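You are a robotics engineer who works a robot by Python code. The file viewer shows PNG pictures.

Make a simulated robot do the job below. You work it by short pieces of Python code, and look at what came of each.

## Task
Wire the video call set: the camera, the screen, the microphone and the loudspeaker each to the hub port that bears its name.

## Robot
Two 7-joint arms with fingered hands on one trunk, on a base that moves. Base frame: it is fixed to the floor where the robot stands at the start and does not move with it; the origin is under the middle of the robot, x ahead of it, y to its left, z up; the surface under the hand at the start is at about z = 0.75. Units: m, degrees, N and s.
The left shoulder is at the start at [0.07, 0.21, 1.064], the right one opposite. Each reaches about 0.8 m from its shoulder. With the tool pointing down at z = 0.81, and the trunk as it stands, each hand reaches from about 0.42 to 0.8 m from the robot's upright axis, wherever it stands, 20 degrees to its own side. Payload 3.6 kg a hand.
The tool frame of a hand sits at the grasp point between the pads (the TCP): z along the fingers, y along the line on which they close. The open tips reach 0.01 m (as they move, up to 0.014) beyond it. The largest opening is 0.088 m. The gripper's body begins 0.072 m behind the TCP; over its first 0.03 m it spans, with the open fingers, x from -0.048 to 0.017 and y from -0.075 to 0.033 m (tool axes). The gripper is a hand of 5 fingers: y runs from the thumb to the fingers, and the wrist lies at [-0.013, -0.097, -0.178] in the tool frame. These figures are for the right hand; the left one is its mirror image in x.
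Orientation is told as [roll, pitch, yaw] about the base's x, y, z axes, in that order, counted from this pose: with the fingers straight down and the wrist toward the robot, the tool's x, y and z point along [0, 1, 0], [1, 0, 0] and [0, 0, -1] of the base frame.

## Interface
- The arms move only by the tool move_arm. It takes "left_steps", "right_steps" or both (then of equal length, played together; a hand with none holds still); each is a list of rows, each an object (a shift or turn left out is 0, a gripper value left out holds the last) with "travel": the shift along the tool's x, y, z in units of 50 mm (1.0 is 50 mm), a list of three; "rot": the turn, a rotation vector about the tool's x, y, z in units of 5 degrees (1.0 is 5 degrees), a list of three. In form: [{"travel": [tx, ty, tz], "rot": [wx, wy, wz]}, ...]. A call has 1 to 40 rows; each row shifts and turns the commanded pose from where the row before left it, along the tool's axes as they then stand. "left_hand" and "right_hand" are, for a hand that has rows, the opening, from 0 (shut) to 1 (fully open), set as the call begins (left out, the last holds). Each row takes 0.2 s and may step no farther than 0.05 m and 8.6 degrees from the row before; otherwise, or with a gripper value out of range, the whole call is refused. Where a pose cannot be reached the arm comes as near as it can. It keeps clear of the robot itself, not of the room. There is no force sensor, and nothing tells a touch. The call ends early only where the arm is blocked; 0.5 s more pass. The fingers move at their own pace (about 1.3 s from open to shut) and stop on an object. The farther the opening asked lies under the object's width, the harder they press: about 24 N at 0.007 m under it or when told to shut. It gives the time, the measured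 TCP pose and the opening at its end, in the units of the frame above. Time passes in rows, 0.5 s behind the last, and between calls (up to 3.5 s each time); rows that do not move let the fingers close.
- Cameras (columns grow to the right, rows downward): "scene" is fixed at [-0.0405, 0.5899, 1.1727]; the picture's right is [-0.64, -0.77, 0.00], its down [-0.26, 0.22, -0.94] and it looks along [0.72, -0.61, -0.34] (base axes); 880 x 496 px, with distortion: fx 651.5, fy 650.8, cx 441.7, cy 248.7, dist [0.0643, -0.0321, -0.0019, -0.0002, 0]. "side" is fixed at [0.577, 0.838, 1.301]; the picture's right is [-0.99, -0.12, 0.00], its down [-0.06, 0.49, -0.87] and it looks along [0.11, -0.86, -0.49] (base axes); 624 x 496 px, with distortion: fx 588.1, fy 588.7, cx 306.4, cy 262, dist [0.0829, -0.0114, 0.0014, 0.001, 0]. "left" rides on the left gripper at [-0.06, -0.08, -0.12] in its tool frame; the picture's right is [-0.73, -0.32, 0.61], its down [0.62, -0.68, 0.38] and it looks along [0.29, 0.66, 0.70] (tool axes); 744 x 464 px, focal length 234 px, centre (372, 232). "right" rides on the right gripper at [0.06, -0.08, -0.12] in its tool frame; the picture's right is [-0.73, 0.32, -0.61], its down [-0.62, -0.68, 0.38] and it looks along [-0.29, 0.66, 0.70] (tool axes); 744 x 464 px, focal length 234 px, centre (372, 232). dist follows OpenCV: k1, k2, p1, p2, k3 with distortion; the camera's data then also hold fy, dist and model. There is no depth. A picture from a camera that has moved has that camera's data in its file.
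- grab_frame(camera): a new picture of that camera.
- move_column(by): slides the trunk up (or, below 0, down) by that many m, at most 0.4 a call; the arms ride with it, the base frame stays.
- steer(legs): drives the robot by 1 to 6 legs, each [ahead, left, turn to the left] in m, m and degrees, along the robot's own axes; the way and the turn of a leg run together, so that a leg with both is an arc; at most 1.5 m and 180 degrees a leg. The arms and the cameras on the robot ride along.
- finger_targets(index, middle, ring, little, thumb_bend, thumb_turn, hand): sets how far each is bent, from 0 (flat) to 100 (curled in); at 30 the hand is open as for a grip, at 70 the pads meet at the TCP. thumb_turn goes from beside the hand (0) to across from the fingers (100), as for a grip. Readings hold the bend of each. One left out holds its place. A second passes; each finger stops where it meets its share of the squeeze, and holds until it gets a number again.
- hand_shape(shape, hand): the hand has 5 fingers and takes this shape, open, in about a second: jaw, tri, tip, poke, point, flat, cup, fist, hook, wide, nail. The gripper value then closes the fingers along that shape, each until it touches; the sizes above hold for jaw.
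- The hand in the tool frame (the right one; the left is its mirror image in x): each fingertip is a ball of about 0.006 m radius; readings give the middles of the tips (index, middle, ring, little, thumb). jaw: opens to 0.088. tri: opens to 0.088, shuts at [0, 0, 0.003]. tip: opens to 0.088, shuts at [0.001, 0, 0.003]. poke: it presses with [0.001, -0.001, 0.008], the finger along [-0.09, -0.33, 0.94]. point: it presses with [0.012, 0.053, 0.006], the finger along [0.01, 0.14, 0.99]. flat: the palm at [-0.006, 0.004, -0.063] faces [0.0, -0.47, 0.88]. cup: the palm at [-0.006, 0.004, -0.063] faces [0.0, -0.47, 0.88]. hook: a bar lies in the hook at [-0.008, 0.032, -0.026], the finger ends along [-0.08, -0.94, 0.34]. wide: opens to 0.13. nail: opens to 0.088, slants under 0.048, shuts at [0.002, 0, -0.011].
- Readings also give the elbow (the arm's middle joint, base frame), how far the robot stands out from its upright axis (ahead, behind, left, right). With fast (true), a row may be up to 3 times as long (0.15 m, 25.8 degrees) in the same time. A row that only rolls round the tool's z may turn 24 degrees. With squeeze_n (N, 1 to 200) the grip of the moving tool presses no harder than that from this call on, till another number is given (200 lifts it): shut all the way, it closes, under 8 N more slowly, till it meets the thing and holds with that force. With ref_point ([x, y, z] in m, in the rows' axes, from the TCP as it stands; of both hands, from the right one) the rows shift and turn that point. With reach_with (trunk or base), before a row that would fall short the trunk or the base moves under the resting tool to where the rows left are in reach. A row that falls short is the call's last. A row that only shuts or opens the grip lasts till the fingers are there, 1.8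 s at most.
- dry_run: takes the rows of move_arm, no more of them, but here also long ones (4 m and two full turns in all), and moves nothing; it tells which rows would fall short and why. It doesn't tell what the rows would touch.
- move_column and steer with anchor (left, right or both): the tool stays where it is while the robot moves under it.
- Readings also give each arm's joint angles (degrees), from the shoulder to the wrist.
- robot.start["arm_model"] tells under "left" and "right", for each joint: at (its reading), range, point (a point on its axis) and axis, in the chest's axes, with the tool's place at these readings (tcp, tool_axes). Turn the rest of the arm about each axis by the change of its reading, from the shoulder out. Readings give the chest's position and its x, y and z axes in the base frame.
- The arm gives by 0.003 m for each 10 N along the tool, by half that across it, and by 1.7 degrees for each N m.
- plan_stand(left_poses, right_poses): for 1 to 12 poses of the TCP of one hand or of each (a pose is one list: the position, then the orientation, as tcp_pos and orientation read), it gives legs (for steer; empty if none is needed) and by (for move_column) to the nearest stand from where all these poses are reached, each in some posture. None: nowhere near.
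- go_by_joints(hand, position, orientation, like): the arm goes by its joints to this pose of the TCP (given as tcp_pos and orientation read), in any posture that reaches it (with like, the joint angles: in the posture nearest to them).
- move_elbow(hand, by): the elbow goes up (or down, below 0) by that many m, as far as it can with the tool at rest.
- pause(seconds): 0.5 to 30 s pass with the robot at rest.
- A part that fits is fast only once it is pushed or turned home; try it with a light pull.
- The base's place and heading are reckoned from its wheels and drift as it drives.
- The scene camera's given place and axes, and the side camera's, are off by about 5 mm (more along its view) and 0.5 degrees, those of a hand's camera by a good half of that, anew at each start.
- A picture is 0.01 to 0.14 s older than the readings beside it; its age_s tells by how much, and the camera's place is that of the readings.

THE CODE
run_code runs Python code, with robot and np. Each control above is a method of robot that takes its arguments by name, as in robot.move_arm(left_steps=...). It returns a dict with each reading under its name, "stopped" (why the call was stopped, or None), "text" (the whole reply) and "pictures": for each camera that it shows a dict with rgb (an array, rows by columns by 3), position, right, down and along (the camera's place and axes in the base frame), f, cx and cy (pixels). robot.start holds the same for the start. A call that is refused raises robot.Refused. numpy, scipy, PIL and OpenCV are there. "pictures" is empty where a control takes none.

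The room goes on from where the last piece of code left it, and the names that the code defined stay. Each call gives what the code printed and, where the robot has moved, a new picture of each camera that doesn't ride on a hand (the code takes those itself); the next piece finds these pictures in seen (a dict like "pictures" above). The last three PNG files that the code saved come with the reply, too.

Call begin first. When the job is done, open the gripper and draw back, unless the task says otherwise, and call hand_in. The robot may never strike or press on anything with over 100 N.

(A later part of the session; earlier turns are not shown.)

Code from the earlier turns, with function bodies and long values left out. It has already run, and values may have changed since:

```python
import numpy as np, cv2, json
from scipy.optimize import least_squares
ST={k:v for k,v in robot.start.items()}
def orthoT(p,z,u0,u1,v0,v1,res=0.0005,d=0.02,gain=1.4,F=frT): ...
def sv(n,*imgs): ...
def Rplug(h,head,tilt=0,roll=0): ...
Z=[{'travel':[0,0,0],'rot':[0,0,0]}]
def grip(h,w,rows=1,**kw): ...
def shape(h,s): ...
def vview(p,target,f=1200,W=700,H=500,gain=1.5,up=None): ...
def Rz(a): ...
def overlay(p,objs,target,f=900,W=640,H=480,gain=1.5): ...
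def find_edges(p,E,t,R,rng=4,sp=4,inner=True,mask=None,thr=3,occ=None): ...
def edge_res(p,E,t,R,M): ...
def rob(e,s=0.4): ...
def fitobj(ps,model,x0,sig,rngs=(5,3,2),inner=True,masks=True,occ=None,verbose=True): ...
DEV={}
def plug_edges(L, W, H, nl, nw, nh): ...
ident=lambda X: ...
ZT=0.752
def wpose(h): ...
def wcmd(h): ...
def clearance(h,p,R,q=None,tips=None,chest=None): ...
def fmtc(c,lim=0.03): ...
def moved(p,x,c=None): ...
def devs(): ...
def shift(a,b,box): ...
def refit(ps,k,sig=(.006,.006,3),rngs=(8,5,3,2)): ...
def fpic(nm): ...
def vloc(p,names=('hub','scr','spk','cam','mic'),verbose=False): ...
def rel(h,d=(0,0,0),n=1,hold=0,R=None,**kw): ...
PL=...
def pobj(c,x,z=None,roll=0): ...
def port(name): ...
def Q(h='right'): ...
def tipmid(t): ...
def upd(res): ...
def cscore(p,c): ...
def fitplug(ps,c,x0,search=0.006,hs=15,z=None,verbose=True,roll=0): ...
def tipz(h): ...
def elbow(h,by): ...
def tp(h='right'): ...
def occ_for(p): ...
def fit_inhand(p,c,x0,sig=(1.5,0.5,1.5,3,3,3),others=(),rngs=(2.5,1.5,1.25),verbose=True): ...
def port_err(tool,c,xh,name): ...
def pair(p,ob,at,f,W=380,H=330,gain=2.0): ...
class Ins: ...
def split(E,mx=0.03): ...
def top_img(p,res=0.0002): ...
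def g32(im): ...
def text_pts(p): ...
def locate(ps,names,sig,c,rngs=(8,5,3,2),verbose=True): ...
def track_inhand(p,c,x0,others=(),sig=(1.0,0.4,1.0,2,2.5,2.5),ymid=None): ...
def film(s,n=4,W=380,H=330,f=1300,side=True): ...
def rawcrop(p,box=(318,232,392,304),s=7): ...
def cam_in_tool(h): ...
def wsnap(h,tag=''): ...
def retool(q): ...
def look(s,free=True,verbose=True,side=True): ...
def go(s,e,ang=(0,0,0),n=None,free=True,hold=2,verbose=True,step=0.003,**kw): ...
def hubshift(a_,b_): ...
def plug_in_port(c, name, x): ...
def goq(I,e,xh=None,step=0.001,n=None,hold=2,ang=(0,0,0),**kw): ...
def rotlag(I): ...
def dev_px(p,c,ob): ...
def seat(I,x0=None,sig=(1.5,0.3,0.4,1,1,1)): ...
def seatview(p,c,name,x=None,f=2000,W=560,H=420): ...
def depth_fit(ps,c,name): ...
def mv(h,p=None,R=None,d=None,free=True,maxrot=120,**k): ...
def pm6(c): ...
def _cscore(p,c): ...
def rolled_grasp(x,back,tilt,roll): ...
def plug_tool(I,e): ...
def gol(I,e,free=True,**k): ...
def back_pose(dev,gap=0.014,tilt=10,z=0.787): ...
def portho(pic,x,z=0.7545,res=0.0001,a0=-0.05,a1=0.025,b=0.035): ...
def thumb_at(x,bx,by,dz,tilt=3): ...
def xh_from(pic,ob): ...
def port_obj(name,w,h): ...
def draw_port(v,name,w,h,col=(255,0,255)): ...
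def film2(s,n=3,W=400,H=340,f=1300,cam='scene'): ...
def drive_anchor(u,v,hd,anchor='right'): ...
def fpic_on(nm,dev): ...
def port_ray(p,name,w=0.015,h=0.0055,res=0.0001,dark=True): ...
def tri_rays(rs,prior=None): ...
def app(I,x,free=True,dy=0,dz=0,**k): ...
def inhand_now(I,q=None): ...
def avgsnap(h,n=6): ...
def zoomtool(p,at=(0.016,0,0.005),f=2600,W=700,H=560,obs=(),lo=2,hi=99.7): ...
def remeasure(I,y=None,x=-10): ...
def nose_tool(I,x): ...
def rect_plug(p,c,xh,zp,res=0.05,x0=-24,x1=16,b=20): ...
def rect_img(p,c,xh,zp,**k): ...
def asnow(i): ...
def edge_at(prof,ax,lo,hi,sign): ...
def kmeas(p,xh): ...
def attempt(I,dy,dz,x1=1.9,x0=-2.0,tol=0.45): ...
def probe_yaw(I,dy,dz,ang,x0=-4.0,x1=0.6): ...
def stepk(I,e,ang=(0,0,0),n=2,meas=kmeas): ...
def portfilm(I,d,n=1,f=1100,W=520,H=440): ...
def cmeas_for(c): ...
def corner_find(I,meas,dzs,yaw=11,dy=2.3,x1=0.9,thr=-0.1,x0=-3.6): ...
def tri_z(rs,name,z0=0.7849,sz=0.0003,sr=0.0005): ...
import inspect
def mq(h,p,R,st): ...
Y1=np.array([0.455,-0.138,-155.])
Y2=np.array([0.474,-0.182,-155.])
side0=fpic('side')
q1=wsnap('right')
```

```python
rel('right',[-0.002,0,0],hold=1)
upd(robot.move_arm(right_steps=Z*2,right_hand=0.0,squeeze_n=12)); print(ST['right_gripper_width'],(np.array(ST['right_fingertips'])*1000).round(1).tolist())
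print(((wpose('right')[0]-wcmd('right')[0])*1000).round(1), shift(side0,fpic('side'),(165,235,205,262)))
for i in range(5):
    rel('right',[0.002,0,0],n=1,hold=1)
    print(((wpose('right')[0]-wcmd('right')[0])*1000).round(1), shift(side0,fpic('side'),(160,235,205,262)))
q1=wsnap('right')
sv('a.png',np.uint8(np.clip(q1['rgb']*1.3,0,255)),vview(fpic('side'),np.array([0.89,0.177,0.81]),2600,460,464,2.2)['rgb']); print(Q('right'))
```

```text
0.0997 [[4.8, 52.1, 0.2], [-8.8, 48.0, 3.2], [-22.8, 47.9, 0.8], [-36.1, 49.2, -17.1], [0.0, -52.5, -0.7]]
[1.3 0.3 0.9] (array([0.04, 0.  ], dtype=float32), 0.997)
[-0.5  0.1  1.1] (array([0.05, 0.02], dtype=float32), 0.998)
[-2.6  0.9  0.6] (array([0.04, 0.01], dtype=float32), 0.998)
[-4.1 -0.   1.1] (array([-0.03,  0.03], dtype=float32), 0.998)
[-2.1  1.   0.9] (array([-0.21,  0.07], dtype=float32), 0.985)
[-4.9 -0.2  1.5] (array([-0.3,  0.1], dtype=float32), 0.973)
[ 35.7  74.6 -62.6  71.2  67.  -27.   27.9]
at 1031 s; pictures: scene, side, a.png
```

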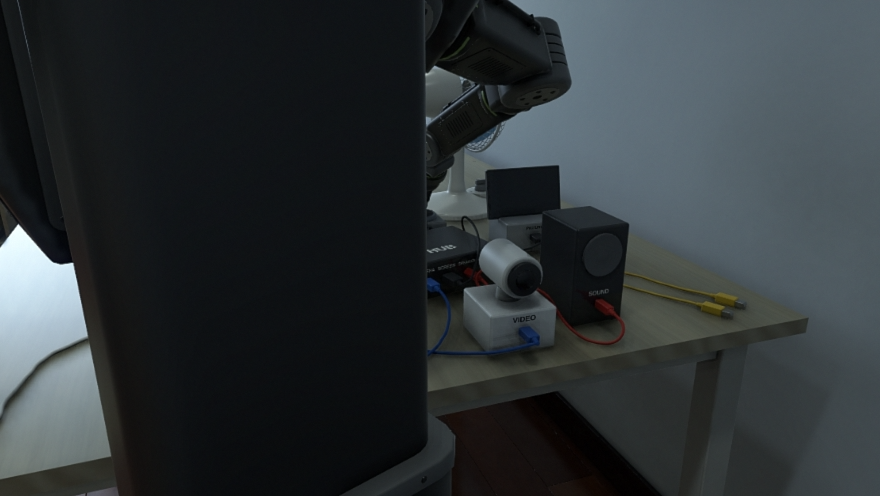

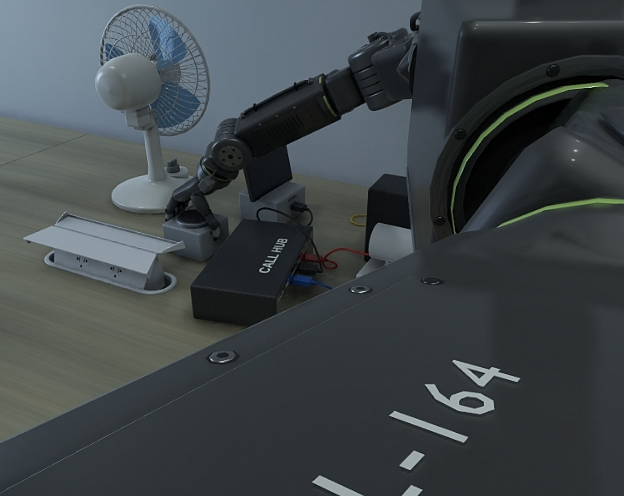

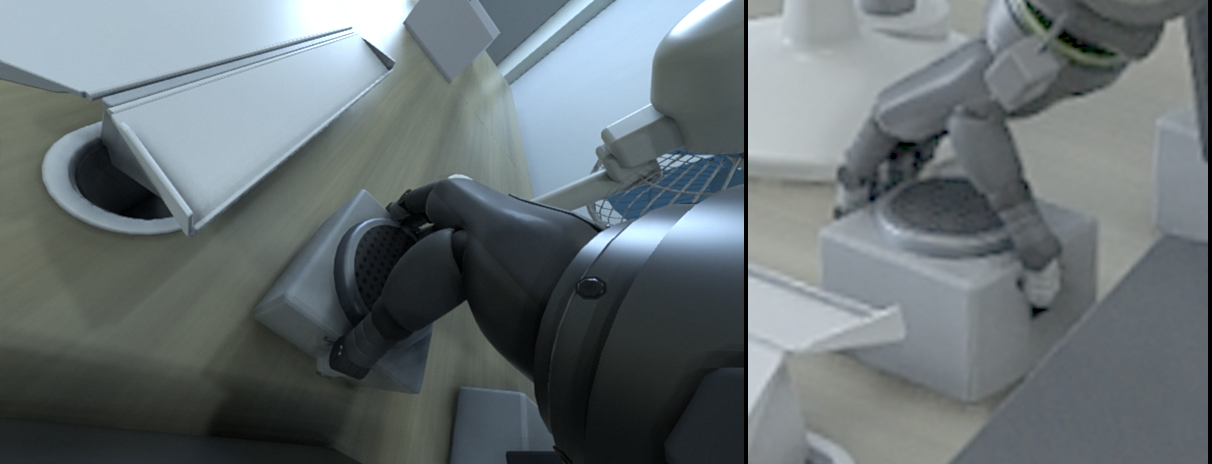

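```python
for i in range(2):
    rel('right',[0.0145,-0.001,0],n=6,hold=1,R=Rz(1.5)@wcmd('right')[1])
    print(wpose('right')[0],((wpose('right')[0]-wcmd('right')[0])*1000).round(1),(np.array(ST['right_fingertips'])*1000).round(1).tolist())
rel('right',[-0.005,0,0],n=2,hold=1)
q1=wsnap('right')
sv('a.png',np.uint8(np.clip(q1['rgb']*1.3,0,255)),vview(fpic('side'),np.array([0.90,0.177,0.81]),2600,460,464,2.2)['rgb']); print(Q('right'),wpose('right')[0])
```

```text
[0.9214 0.1856 0.7942] [-3.2  2.7  1.4] [[5.0, 51.4, -0.6], [-9.3, 46.2, 4.2], [-22.5, 46.4, 0.7], [-36.2, 46.2, -15.2], [2.6, -58.2, -3.2]]
[0.9353 0.183  0.7936] [-3.8  1.1  0.8] [[4.2, 49.4, -0.1], [-8.2, 44.9, 4.4], [-23.7, 49.3, 0.9], [-36.2, 46.2, -15.2], [3.3, -57.3, -3.0]]
[ 41.3  69.8 -64.1  61.3  79.3 -28.4  10.5] [0.9329 0.1839 0.7949]
at 1037 s; pictures: scene, side, a.png
```

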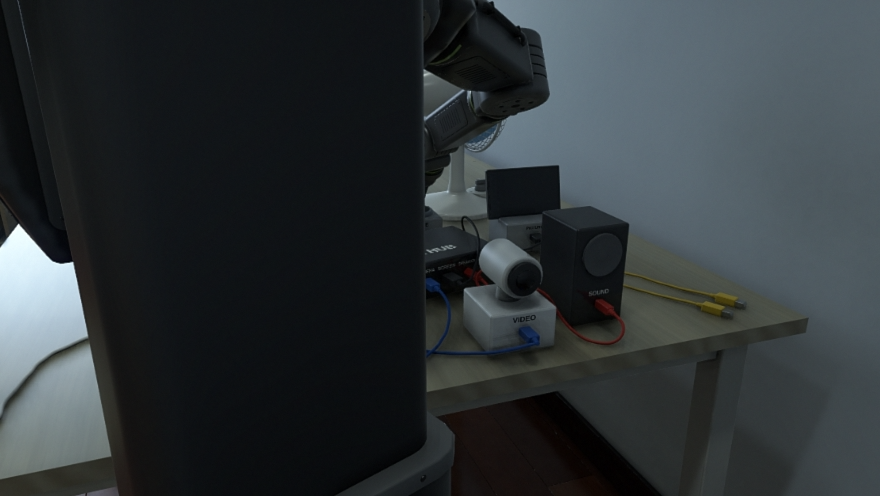

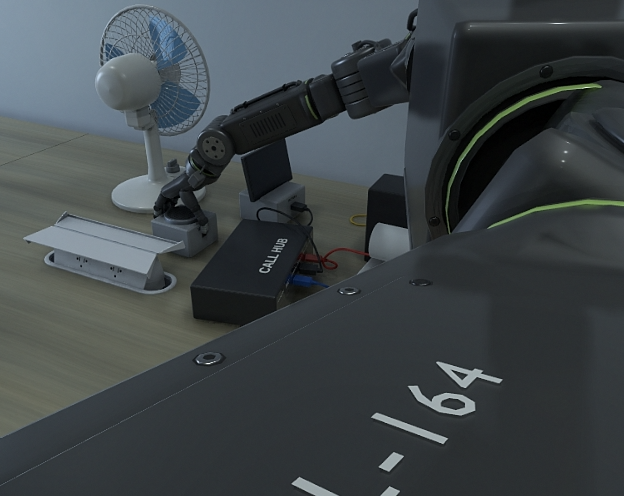

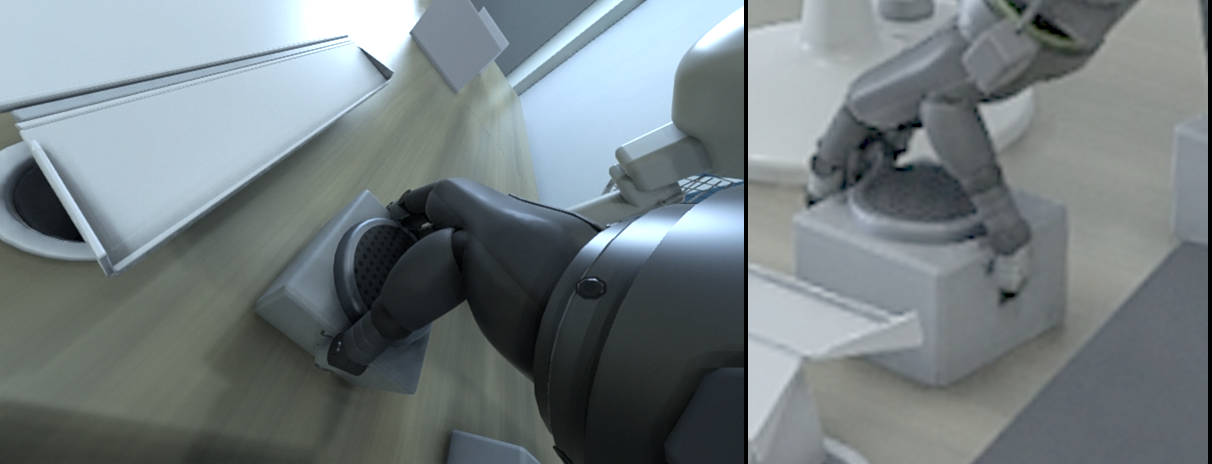

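```python
upd(robot.move_arm(right_steps=Z*3,right_hand=0.9,squeeze_n=12)); 
DEV['mic'][0]+=0.030; DEV['mic'][2]+=2
mv('right',d=[-0.001,0,0.07],ignore=('mic','grille'),step=0.01)
mv('right',np.array([0.86,0.16,0.92]),Rplug('right',75))
shape('right','tri'); grip('right',0.026)
mv('right',np.array([0.80,0.10,0.89]),Rplug('right',40))
qa=vloc(avgsnap('right'),names=('hub','scr','spk'))
refit([qa,fpic('side')],'mic')
sv('a.png',overlay(qa,devs(),np.array([0.88,0.177,0.79]),700,640,480,1.5),vview(fpic('side'),np.array([0.90,0.177,0.79]),3600,560,480,2.2)['rgb']); print(Q('right'),DEV['mic'])
```

```text
right at [0.9325 0.183  0.8631] hd 93.9 err [-0.6  1.1  0.3] [ 0.1  0.3 -0.2] marg 45 | 
right at [0.8582 0.1619 0.9188] hd 75.1 err [-1.8  1.9 -1.2] [0.  0.1 0.1] marg 38 | 
right width 0.0264 bend [58.0, 59.0, 95.0, 96.0, 58.0, 100.0] 
   tips mm [[7.3, 19.6, 3.5], [-8.4, 18.2, 3.3], [-21.2, -6.1, -45.9], [-29.8, -6.9, -52.6], [0.2, -20.0, 2.0]]
right at [0.8012 0.0991 0.8897] hd 40.4 err [ 1.2 -0.9 -0.3] [ 0.4 -0.   0.4] marg 24 | 
fit [ 0.8839  0.1779 -1.6879] n 203 med 0.35
mic moved from start by mm [29.7 -1.3] deg -2.6
[ 41.5  99.9 -71.3 102.6  48.  -56.8  97.8] [ 0.8839  0.1779 -1.6879  0.0901  0.0893  0.8115  0.7593]
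at 1048 s; pictures: scene, side, a.png
```

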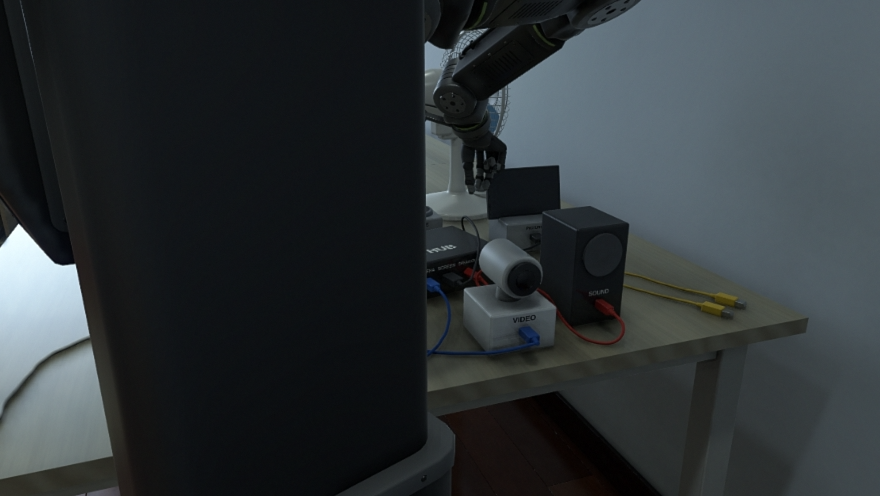

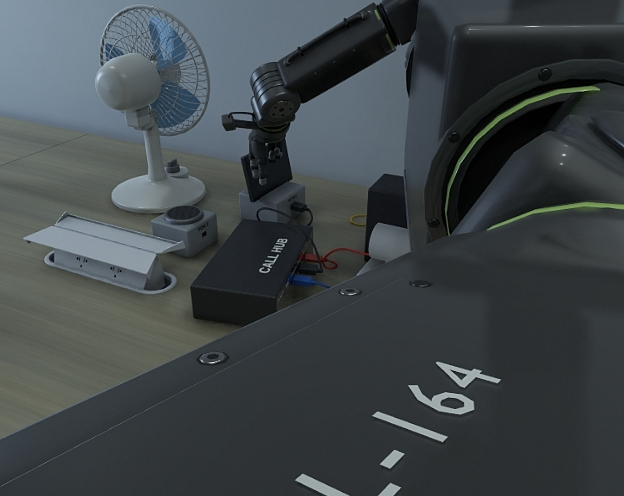

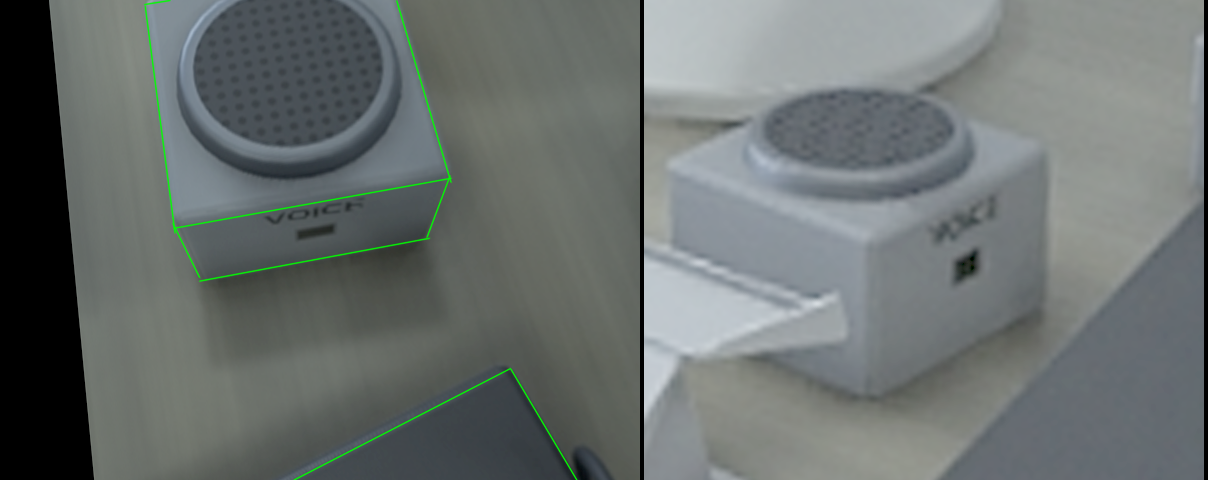

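```python
MP=[]
for pos,hd,tl in (((0.80,0.14,0.855),25,12),((0.775,0.13,0.865),45,15),((0.82,0.19,0.86),10,8),((0.84,0.175,0.85),2,6)):
    mv('right',np.array(pos),Rplug('right',hd,tl),hold=2); MP.append(avgsnap('right')); print(MP[-1]['position'],Q())
refit(MP,'mic')
rs=[port_ray(p_,'mic',w=0.013,h=0.011) for p_ in MP]
for r_ in rs: print(r_[2])
X,res,sg=tri_rays(rs); print(Rz(DEV['mic'][2]).T@(X-port('mic')[0])*1000,res,sg); print(tri_z(rs,'mic'))
sv('a.png',*[np.dstack([r_[3]]*3) for r_ in rs])
sv('b.png',vview(MP[1],port('mic')[0],3000,600,400,1.6)['rgb'],vview(MP[0],port('mic')[0],3000,600,400,1.6)['rgb'])
```

```text
right at [0.7996 0.1414 0.8546] hd 25.0 err [-0.4  1.4 -0.4] [-0.3  0.1 -0. ] marg 19 | 
[0.7943 0.2284 0.9829] [ 40.4  94.7 -74.9 107.3  37.4 -61.8 129.3]
right at [0.7739 0.1297 0.8645] hd 45.0 err [-1.1 -0.3 -0.5] [ 0. -0. -0.] marg 33 | 
  WARNING shoulder [ 37.3 105.7 -80.6 111.1  27.2 -36.8 125.3]
[0.735  0.2038 0.9946] [ 37.3 105.7 -80.6 111.1  27.2 -36.8 125.3]
right at [0.8209 0.1881 0.8606] hd 10.0 err [ 0.9 -1.9  0.6] [0.1 0.1 0.1] marg 1 | 
[0.8466 0.2748 0.9866] [  85.2   80.8 -114.4  101.4   48.   -80.3  137.8]
right at [0.841  0.1757 0.85  ] hd 1.8 err [ 1.   0.7 -0. ] [-0.   0.2 -0.2] marg 0 | 
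[0.883  0.2571 0.9746] [  88.2   74.8 -118.2   90.5   56.   -81.   138.6]
fit [ 0.8834  0.1793 -1.9144] n 631 med 0.46
mic moved from start by mm [29.2 -0.1] deg -2.8
(np.float64(-0.93), np.float64(2.43), np.float64(12.9), np.float64(8.1))
(np.float64(-1.71), np.float64(1.0), np.float64(12.9), np.float64(8.4))
(np.float64(0.83), np.float64(3.69), np.float64(12.8), np.float64(10.100000000000001))
(np.float64(-9.83), np.float64(-3.4), np.float64(8.9), np.float64(24.0))
[-0.2718 -2.0819  3.113 ] [1.28, 1.14, 2.45, 4.37] [0.3755 0.378  0.8777]
(array([ 0.5343, -2.8578,  0.5047]), array([0.2817, 0.2786, 0.2839]))
at 1055 s; pictures: scene, side, a.png, b.png
```

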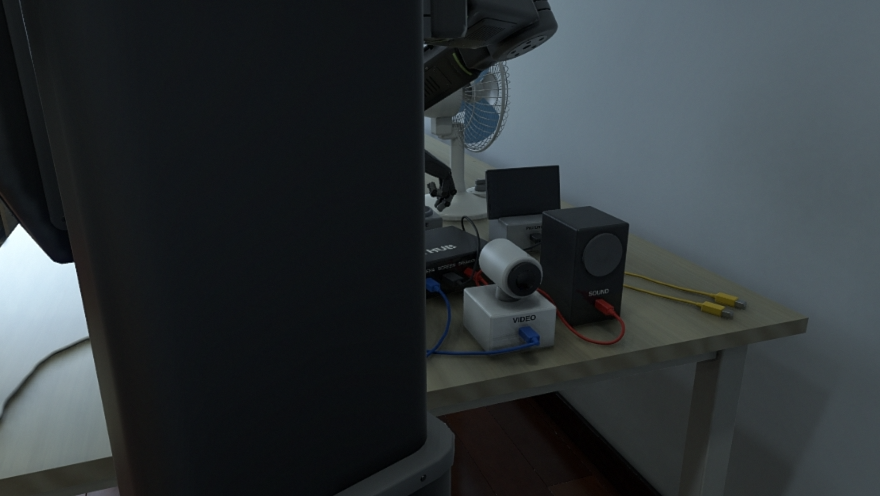

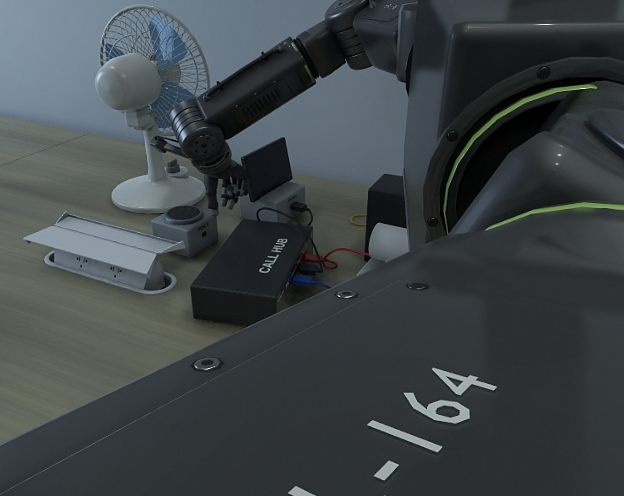

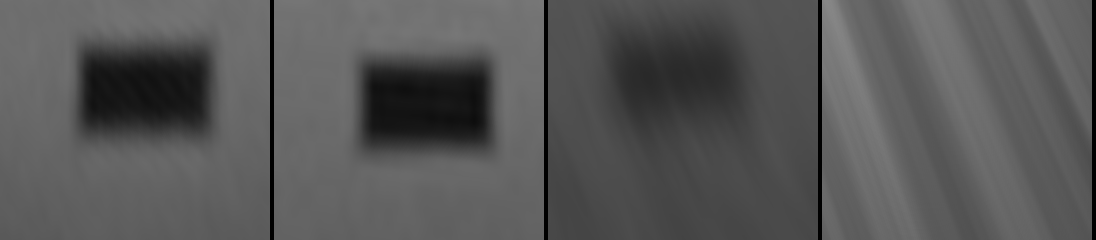

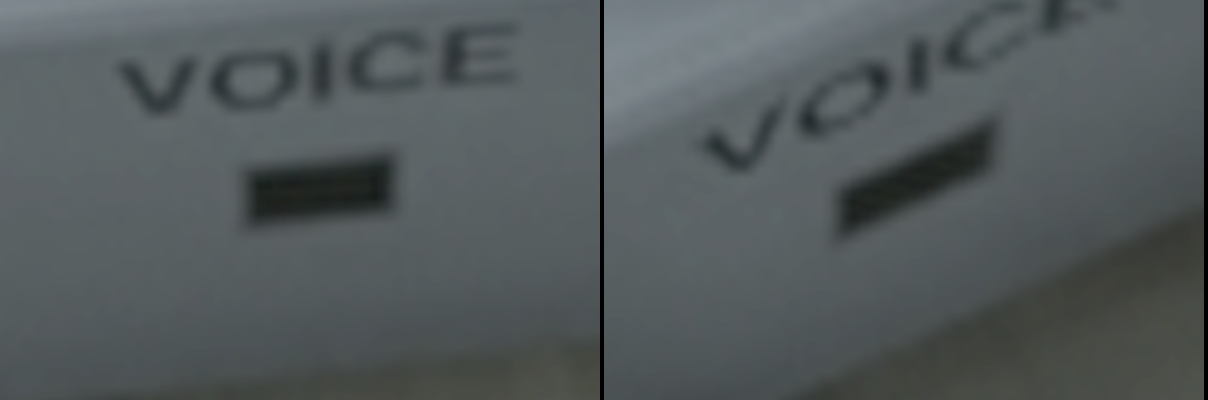

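```python
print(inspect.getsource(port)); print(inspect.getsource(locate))
MV=[]
for p_ in MP[:3]:
    x=locate([p_],['mic'],[.0015]*3+[.0015]*3,p_['tool'][0],rngs=(4,2,1.5),verbose=False); MV.append(moved(p_,x,p_['tool'][0])); print((x[:3]*1000).round(1))
rs=[port_ray(p_,'mic',w=0.013,h=0.011) for p_ in MV]
for r_ in rs: print(np.round(r_[2],2))
X,res,sg=tri_rays(rs); print(Rz(DEV['mic'][2]).T@(X-port('mic')[0])*1000,res,sg); print(tri_z(rs,'mic'))
mv('right',np.array([0.76,0.14,0.96]),Rplug('right',35))
mv('right',np.array([0.62,-0.10,0.97]),Rplug('right',30))
mv('right',np.array([0.56,-0.17,0.90]),Rplug('right',25))
qa=vloc(avgsnap('right'),names=('hub','scr','spk')); print(Q())
sv('a.png',np.uint8(np.clip(qa['rgb']*1.3,0,255)),orthoT(qa,0.755,0.40,0.80,-0.29,0.08,res=0.0008,F=ident))
```

```text
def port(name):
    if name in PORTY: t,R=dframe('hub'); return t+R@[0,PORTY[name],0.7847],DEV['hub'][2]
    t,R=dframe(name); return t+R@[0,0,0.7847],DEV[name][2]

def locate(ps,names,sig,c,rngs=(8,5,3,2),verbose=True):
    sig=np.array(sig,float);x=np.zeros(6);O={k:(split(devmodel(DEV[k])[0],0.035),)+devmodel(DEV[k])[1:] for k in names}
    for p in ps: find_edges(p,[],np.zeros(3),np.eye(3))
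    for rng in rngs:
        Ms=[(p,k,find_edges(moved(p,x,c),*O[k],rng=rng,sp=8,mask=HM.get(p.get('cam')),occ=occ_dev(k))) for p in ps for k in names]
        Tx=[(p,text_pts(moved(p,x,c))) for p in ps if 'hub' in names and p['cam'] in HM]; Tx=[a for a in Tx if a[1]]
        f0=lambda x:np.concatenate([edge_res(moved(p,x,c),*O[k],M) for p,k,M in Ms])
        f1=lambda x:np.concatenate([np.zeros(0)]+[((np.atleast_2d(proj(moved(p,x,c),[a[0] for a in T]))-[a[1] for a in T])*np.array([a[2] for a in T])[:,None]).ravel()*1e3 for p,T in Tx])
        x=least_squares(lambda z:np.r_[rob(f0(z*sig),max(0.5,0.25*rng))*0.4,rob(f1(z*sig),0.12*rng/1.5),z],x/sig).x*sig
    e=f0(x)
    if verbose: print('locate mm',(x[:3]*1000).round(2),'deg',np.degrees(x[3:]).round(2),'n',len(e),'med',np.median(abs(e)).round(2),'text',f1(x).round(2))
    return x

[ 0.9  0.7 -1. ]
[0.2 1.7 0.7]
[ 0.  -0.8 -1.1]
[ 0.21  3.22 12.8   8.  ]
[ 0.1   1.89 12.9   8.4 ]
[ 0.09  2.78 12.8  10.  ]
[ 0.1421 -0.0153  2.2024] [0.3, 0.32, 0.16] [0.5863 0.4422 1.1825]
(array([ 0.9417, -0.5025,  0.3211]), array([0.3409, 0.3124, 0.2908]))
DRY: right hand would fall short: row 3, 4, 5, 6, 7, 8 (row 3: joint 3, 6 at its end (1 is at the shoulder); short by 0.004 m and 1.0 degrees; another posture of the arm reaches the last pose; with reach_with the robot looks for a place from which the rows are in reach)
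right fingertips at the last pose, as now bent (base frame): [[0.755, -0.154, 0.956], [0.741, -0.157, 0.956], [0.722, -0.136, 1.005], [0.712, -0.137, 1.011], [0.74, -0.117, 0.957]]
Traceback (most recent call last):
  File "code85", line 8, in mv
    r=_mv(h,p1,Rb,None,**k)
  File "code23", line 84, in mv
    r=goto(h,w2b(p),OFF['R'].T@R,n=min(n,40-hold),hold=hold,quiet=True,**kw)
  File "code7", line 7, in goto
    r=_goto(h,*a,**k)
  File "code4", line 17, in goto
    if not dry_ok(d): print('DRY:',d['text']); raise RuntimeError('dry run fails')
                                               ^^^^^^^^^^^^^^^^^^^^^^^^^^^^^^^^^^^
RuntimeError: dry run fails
at 1055 s; pictures: scene, side
```

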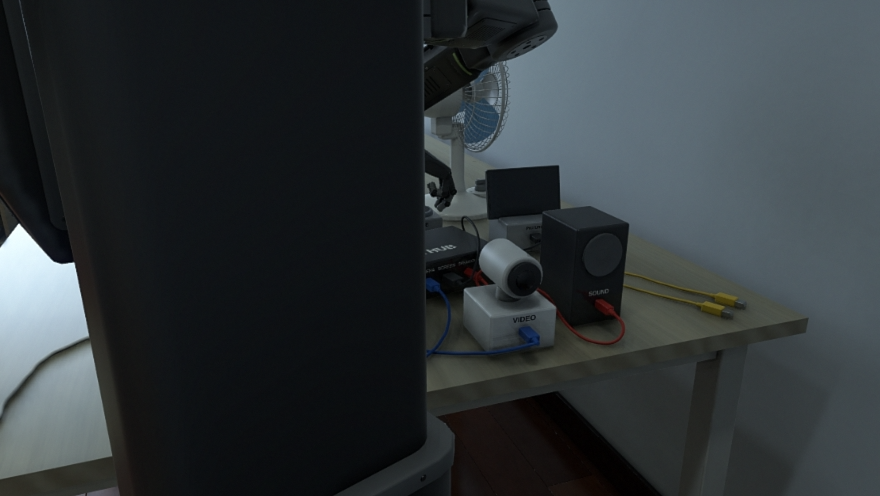

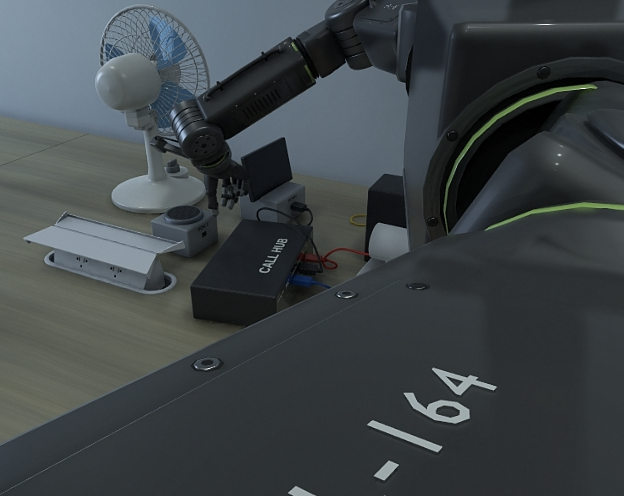

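```python
mv('right',np.array([0.83,0.15,0.865]),Rplug('right',40,8)); print(Q())
mv('right',np.array([0.76,0.12,0.95]),Rplug('right',55,4)); print(Q())
mv('right',np.array([0.64,-0.10,0.96]),Rplug('right',40))
mv('right',np.array([0.56,-0.17,0.90]),Rplug('right',25))
qa=vloc(avgsnap('right'),names=('hub','scr','spk')); print(Q())
sv('a.png',np.uint8(np.clip(qa['rgb']*1.3,0,255)),orthoT(qa,0.755,0.40,0.80,-0.29,0.08,res=0.0008,F=ident))
```

```text
right at [0.8316 0.1499 0.8633] hd 40.0 err [ 1.6 -0.1 -1.7] [ 0.1 -0.4 -0. ] marg 24 | 
[  88.2   93.1 -116.4  102.    39.7  -56.7  107.3]
right at [0.761  0.1215 0.9478] hd 54.9 err [ 1.   1.5 -2.2] [-0.   0.1 -0. ] marg 20 | 
  WARNING shoulder [  90.9  115.2 -101.7  117.3   51.   -60.8   71.4]
[  90.9  115.2 -101.7  117.3   51.   -60.8   71.4]
right at [ 0.6395 -0.1009  0.9597] hd 39.9 err [-0.5 -0.9 -0.3] [ 0.3 -0.3 -0.1] marg 15 | 
  WARNING shoulder [ 86.9 131.9 -97.7  93.7  66.9 -49.9  43.3]
right at [ 0.5609 -0.1695  0.9   ] hd 25.1 err [ 0.9  0.5 -0. ] [0.1 0.  0.1] marg 13 | 
  WARNING shoulder [  91.8  133.9 -110.8   80.8   63.1  -41.9   49.2]
[  91.8  133.9 -110.8   80.8   63.1  -41.9   49.2]
at 1064 s; pictures: scene, side, a.png
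```

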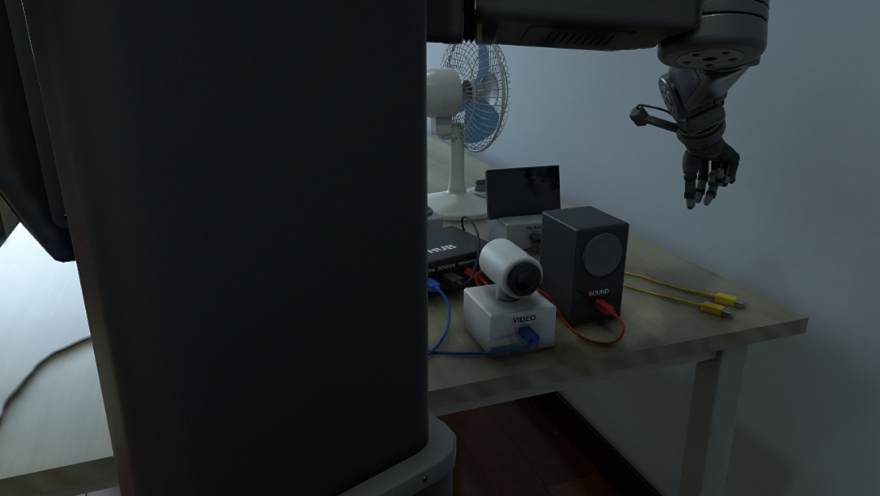

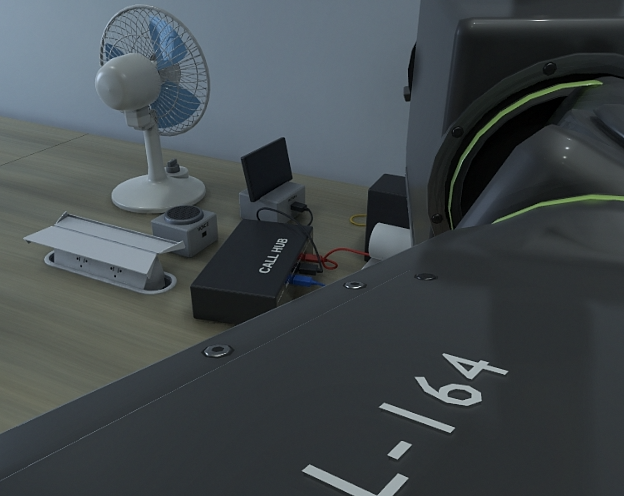

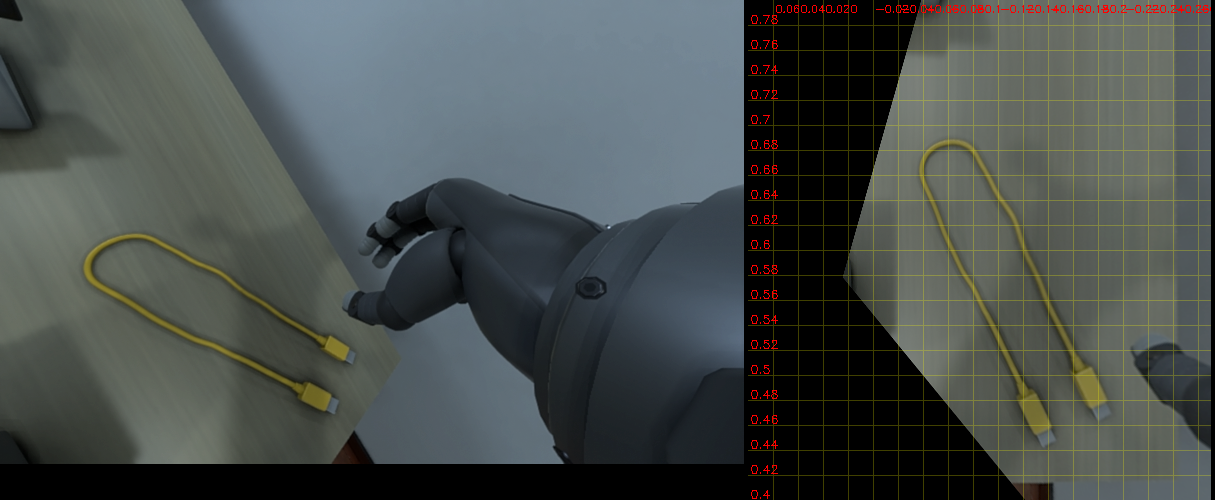

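```python
YP=[]
for pos,hd,tl in (((0.47,-0.215,0.83),25,0),((0.42,-0.235,0.79),20,0),((0.40,-0.20,0.785),40,8),((0.47,-0.245,0.79),10,0)):
    mv('right',np.array(pos),Rplug('right',hd,tl),hold=2); YP.append(avgsnap('right')); print(YP[-1]['position'],Q())
sv('a.png',*[vview(p_,np.array([0.472,-0.16,0.758]),1000,400,480,1.7)['rgb'] for p_ in YP[1:]])
sv('b.png',vview(YP[2],np.array([0.458,-0.137,0.758]),2300,600,560,1.7)['rgb'],vview(YP[1],np.array([0.476,-0.181,0.758]),2300,600,560,1.7)['rgb'])
```

```text
right at [ 0.4705 -0.2162  0.8305] hd 25.1 err [ 0.5 -1.2  0.5] [0.  0.1 0.1] marg 10 | 
  WARNING shoulder [ 102.3  137.1 -122.1   62.    77.7  -29.5   23.4]
[ 0.488  -0.1194  0.9502] [ 102.3  137.1 -122.1   62.    77.7  -29.5   23.4]
right at [ 0.4161 -0.2352  0.7885] hd 20.3 err [-3.9 -0.2 -1.5] [ 0.2 -0.2  0.3] marg 9 | 
  WARNING shoulder [ 112.9  138.3 -125.1   47.2   84.6  -27.8    8.7]
[ 0.4423 -0.1404  0.9082] [ 112.9  138.3 -125.1   47.2   84.6  -27.8    8.7]
right at [ 0.4004 -0.1985  0.7869] hd 39.9 err [0.4 1.5 1.9] [-0.1 -0.1 -0.1] marg 1 | 
  WARNING shoulder [ 120.8  145.6 -108.9   42.2  104.2  -43.9  -40.5]
[ 0.3798 -0.1116  0.9122] [ 120.8  145.6 -108.9   42.2  104.2  -43.9  -40.5]
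right at [ 0.4693 -0.247   0.7903] hd 9.9 err [-0.7 -2.   0.3] [ 0.   0.3 -0.1] marg 14 | 
  WARNING shoulder [ 115.5  128.9 -132.6   43.7   70.5  -30.6   37.9]
[ 0.5127 -0.157   0.9103] [ 115.5  128.9 -132.6   43.7   70.5  -30.6   37.9]
at 1071 s; pictures: scene, side, a.png, b.png
```

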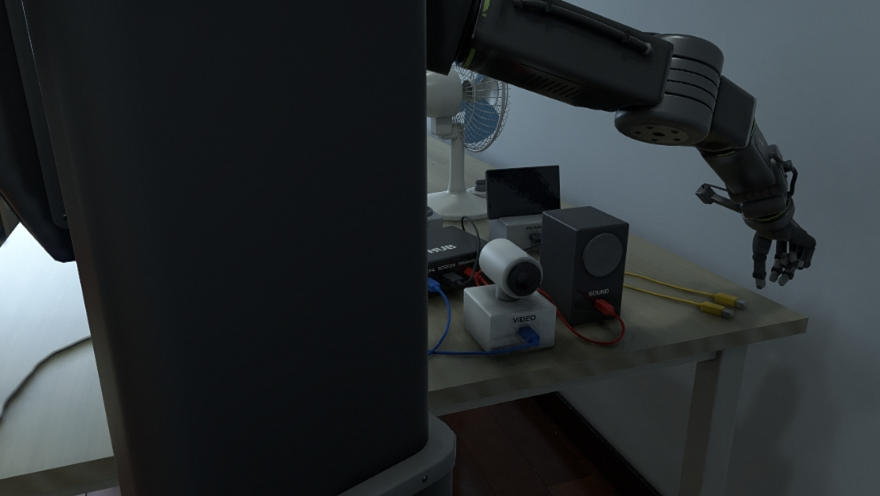

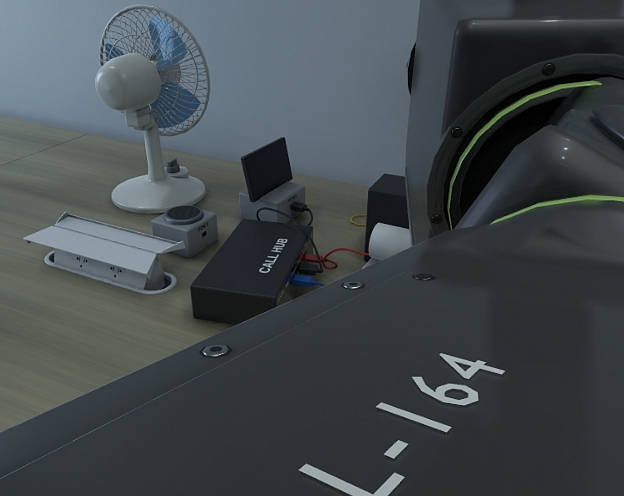

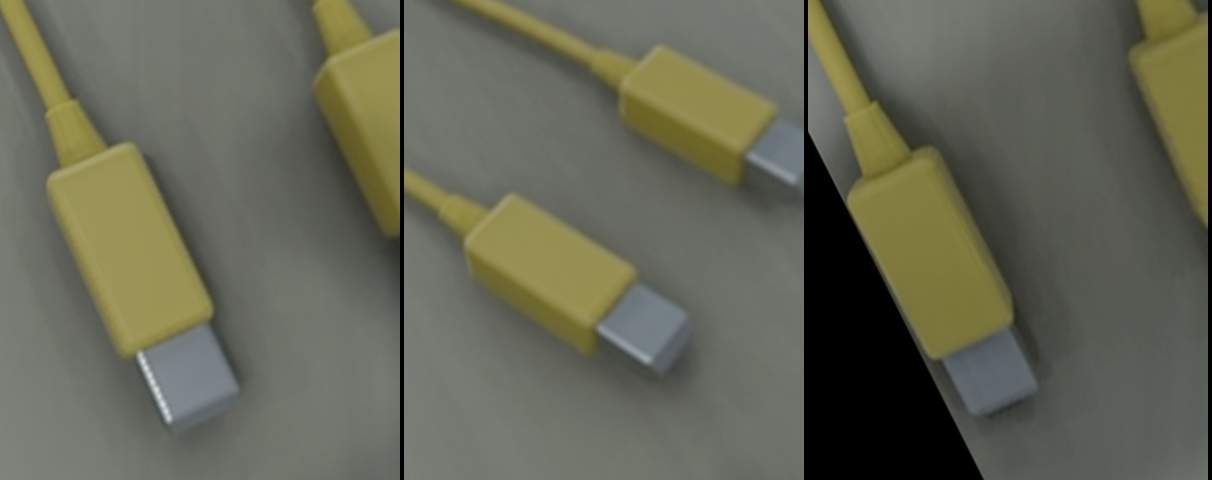

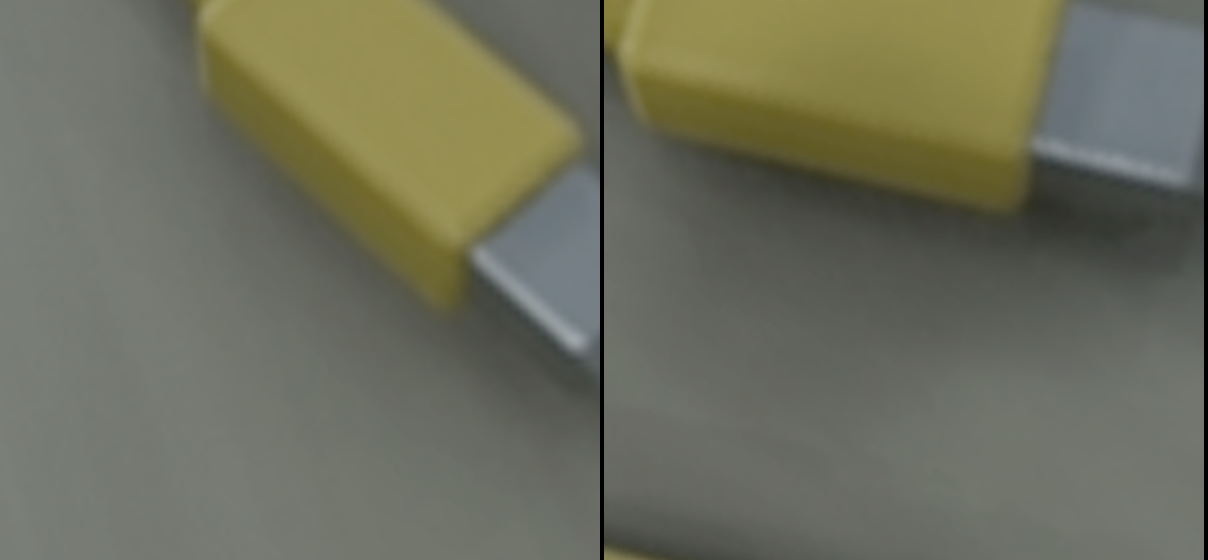

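```python
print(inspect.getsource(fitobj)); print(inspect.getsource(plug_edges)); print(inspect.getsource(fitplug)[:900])
PL['yellow'].update(L=0.029,W=0.015,H=0.013,nl=0.012,nw=0.0117,nh=0.008)
ims=[];FY={}
for i in (1,2,3):
    for nm,y0 in (('Y1',Y1),('Y2',Y2)):
        FY[i,nm]=fitplug([YP[i]],'yellow',y0,search=0.006,hs=0)
for i,nm in ((1,'Y1'),(2,'Y1'),(3,'Y2')):
    ob=pobj('yellow',FY[i,nm]); ims.append(pair(YP[i],ob,ob[1]-ob[2]@[0.008,0,0],1400,400,400,1.7))
sv('a.png',*ims)
```

```text
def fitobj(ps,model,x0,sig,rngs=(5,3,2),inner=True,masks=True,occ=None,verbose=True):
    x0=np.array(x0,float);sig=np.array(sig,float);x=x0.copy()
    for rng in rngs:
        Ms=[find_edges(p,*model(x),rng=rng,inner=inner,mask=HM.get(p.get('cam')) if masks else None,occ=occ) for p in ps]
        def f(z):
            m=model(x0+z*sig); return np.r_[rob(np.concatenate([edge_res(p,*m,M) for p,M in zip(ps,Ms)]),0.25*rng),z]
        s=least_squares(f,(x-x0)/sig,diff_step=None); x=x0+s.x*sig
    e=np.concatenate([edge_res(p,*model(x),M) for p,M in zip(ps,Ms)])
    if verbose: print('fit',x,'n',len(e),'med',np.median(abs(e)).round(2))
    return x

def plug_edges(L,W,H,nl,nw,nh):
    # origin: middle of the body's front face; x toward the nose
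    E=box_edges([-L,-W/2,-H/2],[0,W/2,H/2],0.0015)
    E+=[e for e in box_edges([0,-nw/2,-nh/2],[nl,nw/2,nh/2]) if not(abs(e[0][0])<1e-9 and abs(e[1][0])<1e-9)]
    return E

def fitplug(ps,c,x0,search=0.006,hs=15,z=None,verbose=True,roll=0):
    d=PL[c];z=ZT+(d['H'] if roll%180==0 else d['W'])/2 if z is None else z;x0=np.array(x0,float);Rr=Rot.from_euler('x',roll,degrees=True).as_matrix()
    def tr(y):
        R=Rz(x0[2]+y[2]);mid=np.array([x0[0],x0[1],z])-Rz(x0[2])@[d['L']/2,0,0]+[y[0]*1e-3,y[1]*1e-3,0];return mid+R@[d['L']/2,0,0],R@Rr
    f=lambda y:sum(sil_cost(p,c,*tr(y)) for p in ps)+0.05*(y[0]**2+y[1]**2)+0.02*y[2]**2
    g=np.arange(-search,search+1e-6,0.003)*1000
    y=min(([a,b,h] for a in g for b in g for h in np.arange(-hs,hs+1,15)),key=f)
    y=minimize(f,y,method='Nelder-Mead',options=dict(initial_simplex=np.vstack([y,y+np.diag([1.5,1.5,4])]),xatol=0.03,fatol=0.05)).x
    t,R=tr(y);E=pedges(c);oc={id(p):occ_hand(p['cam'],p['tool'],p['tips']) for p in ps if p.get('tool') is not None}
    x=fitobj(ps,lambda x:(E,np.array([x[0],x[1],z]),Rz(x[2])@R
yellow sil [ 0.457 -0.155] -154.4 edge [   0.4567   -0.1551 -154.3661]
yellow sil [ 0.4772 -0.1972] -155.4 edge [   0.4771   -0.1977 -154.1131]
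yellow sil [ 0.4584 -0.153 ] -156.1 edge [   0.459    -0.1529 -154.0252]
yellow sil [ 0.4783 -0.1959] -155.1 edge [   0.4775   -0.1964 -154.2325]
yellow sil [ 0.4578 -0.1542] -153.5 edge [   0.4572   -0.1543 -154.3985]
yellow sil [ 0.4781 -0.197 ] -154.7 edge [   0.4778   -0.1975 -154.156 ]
at 1071 s; pictures: a.png
```

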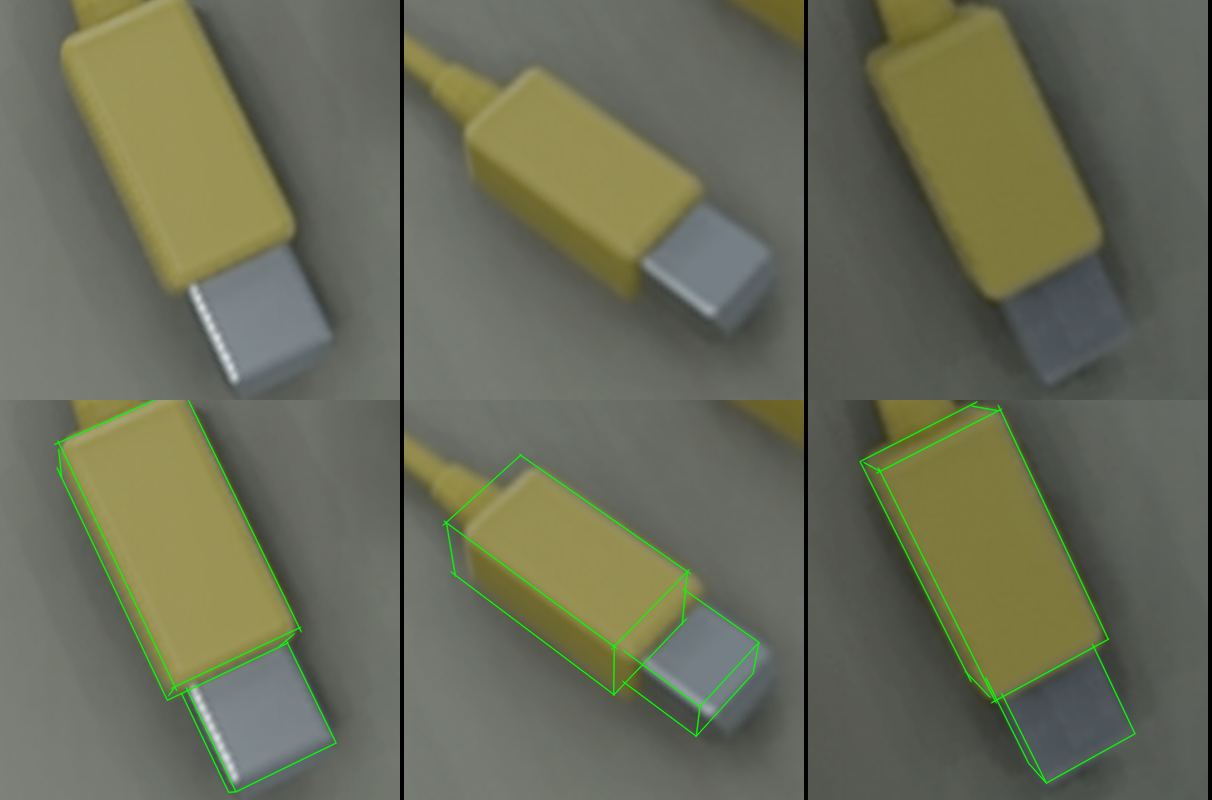

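```python
cur={k:v.copy() for k,v in FY.items()}; cur[2,'Y1']=cur[2,'Y1']+np.r_[Rz(-154)[:2,0]*0.0022,0]
dims=np.array([0.029,0.0146,0.012,0.0122,0.0117,0.008])
keys=list(cur)
def mod(dm,x): return plug_edges(*dm),np.array([x[0],x[1],ZT+dm[2]/2]),Rz(x[2])
for it,rng in enumerate((2.5,2,1.5,1.25)):
    Ms={k:find_edges(YP[k[0]],*mod(dims,cur[k]),rng=rng,inner=True,mask=None,occ=None) for k in keys}
    def ff(z):
        dm=dims+z[:6]*0.001; r=[z[:6]*0.7]
        for j,k in enumerate(keys):
            r.append(rob(edge_res(YP[k[0]],*mod(dm,cur[k]+z[6+3*j:9+3*j]*[.001,.001,1]),Ms[k]),0.25*rng)); r.append(z[6+3*j:9+3*j]*0.5)
        return np.concatenate(r)
    z=least_squares(ff,np.zeros(6+3*len(keys))).x; dims=dims+z[:6]*0.001
    for j,k in enumerate(keys): cur[k]=cur[k]+z[6+3*j:9+3*j]*[.001,.001,1]
    print((dims*1000).round(2))
print(cur)
ims=[]
for i,nm in ((1,'Y2'),(2,'Y1'),(3,'Y2')):
    ob=mod(dims,cur[i,nm]); ims.append(pair(YP[i],ob,ob[1]-ob[2]@[0.008,0,0],1400,400,400,1.7))
sv('a.png',*ims)
```

```text
[29.55 15.17 11.15 11.47 11.46  8.72]
[29.52 15.19 11.1  11.42 11.5   8.43]
[29.56 15.13 11.29 11.3  11.6   8.24]
[29.6  15.11 11.37 11.16 11.75  7.78]
{(1, 'Y1'): array([   0.4567,   -0.1552, -154.5355]), (1, 'Y2'): array([   0.4772,   -0.1982, -154.6473]), (2, 'Y1'): array([   0.4572,   -0.1543, -154.8266]), (2, 'Y2'): array([   0.4778,   -0.1974, -154.7674]), (3, 'Y1'): array([   0.4566,   -0.1544, -154.7108]), (3, 'Y2'): array([   0.4773,   -0.1979, -154.3098])}
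at 1071 s; pictures: a.png
```

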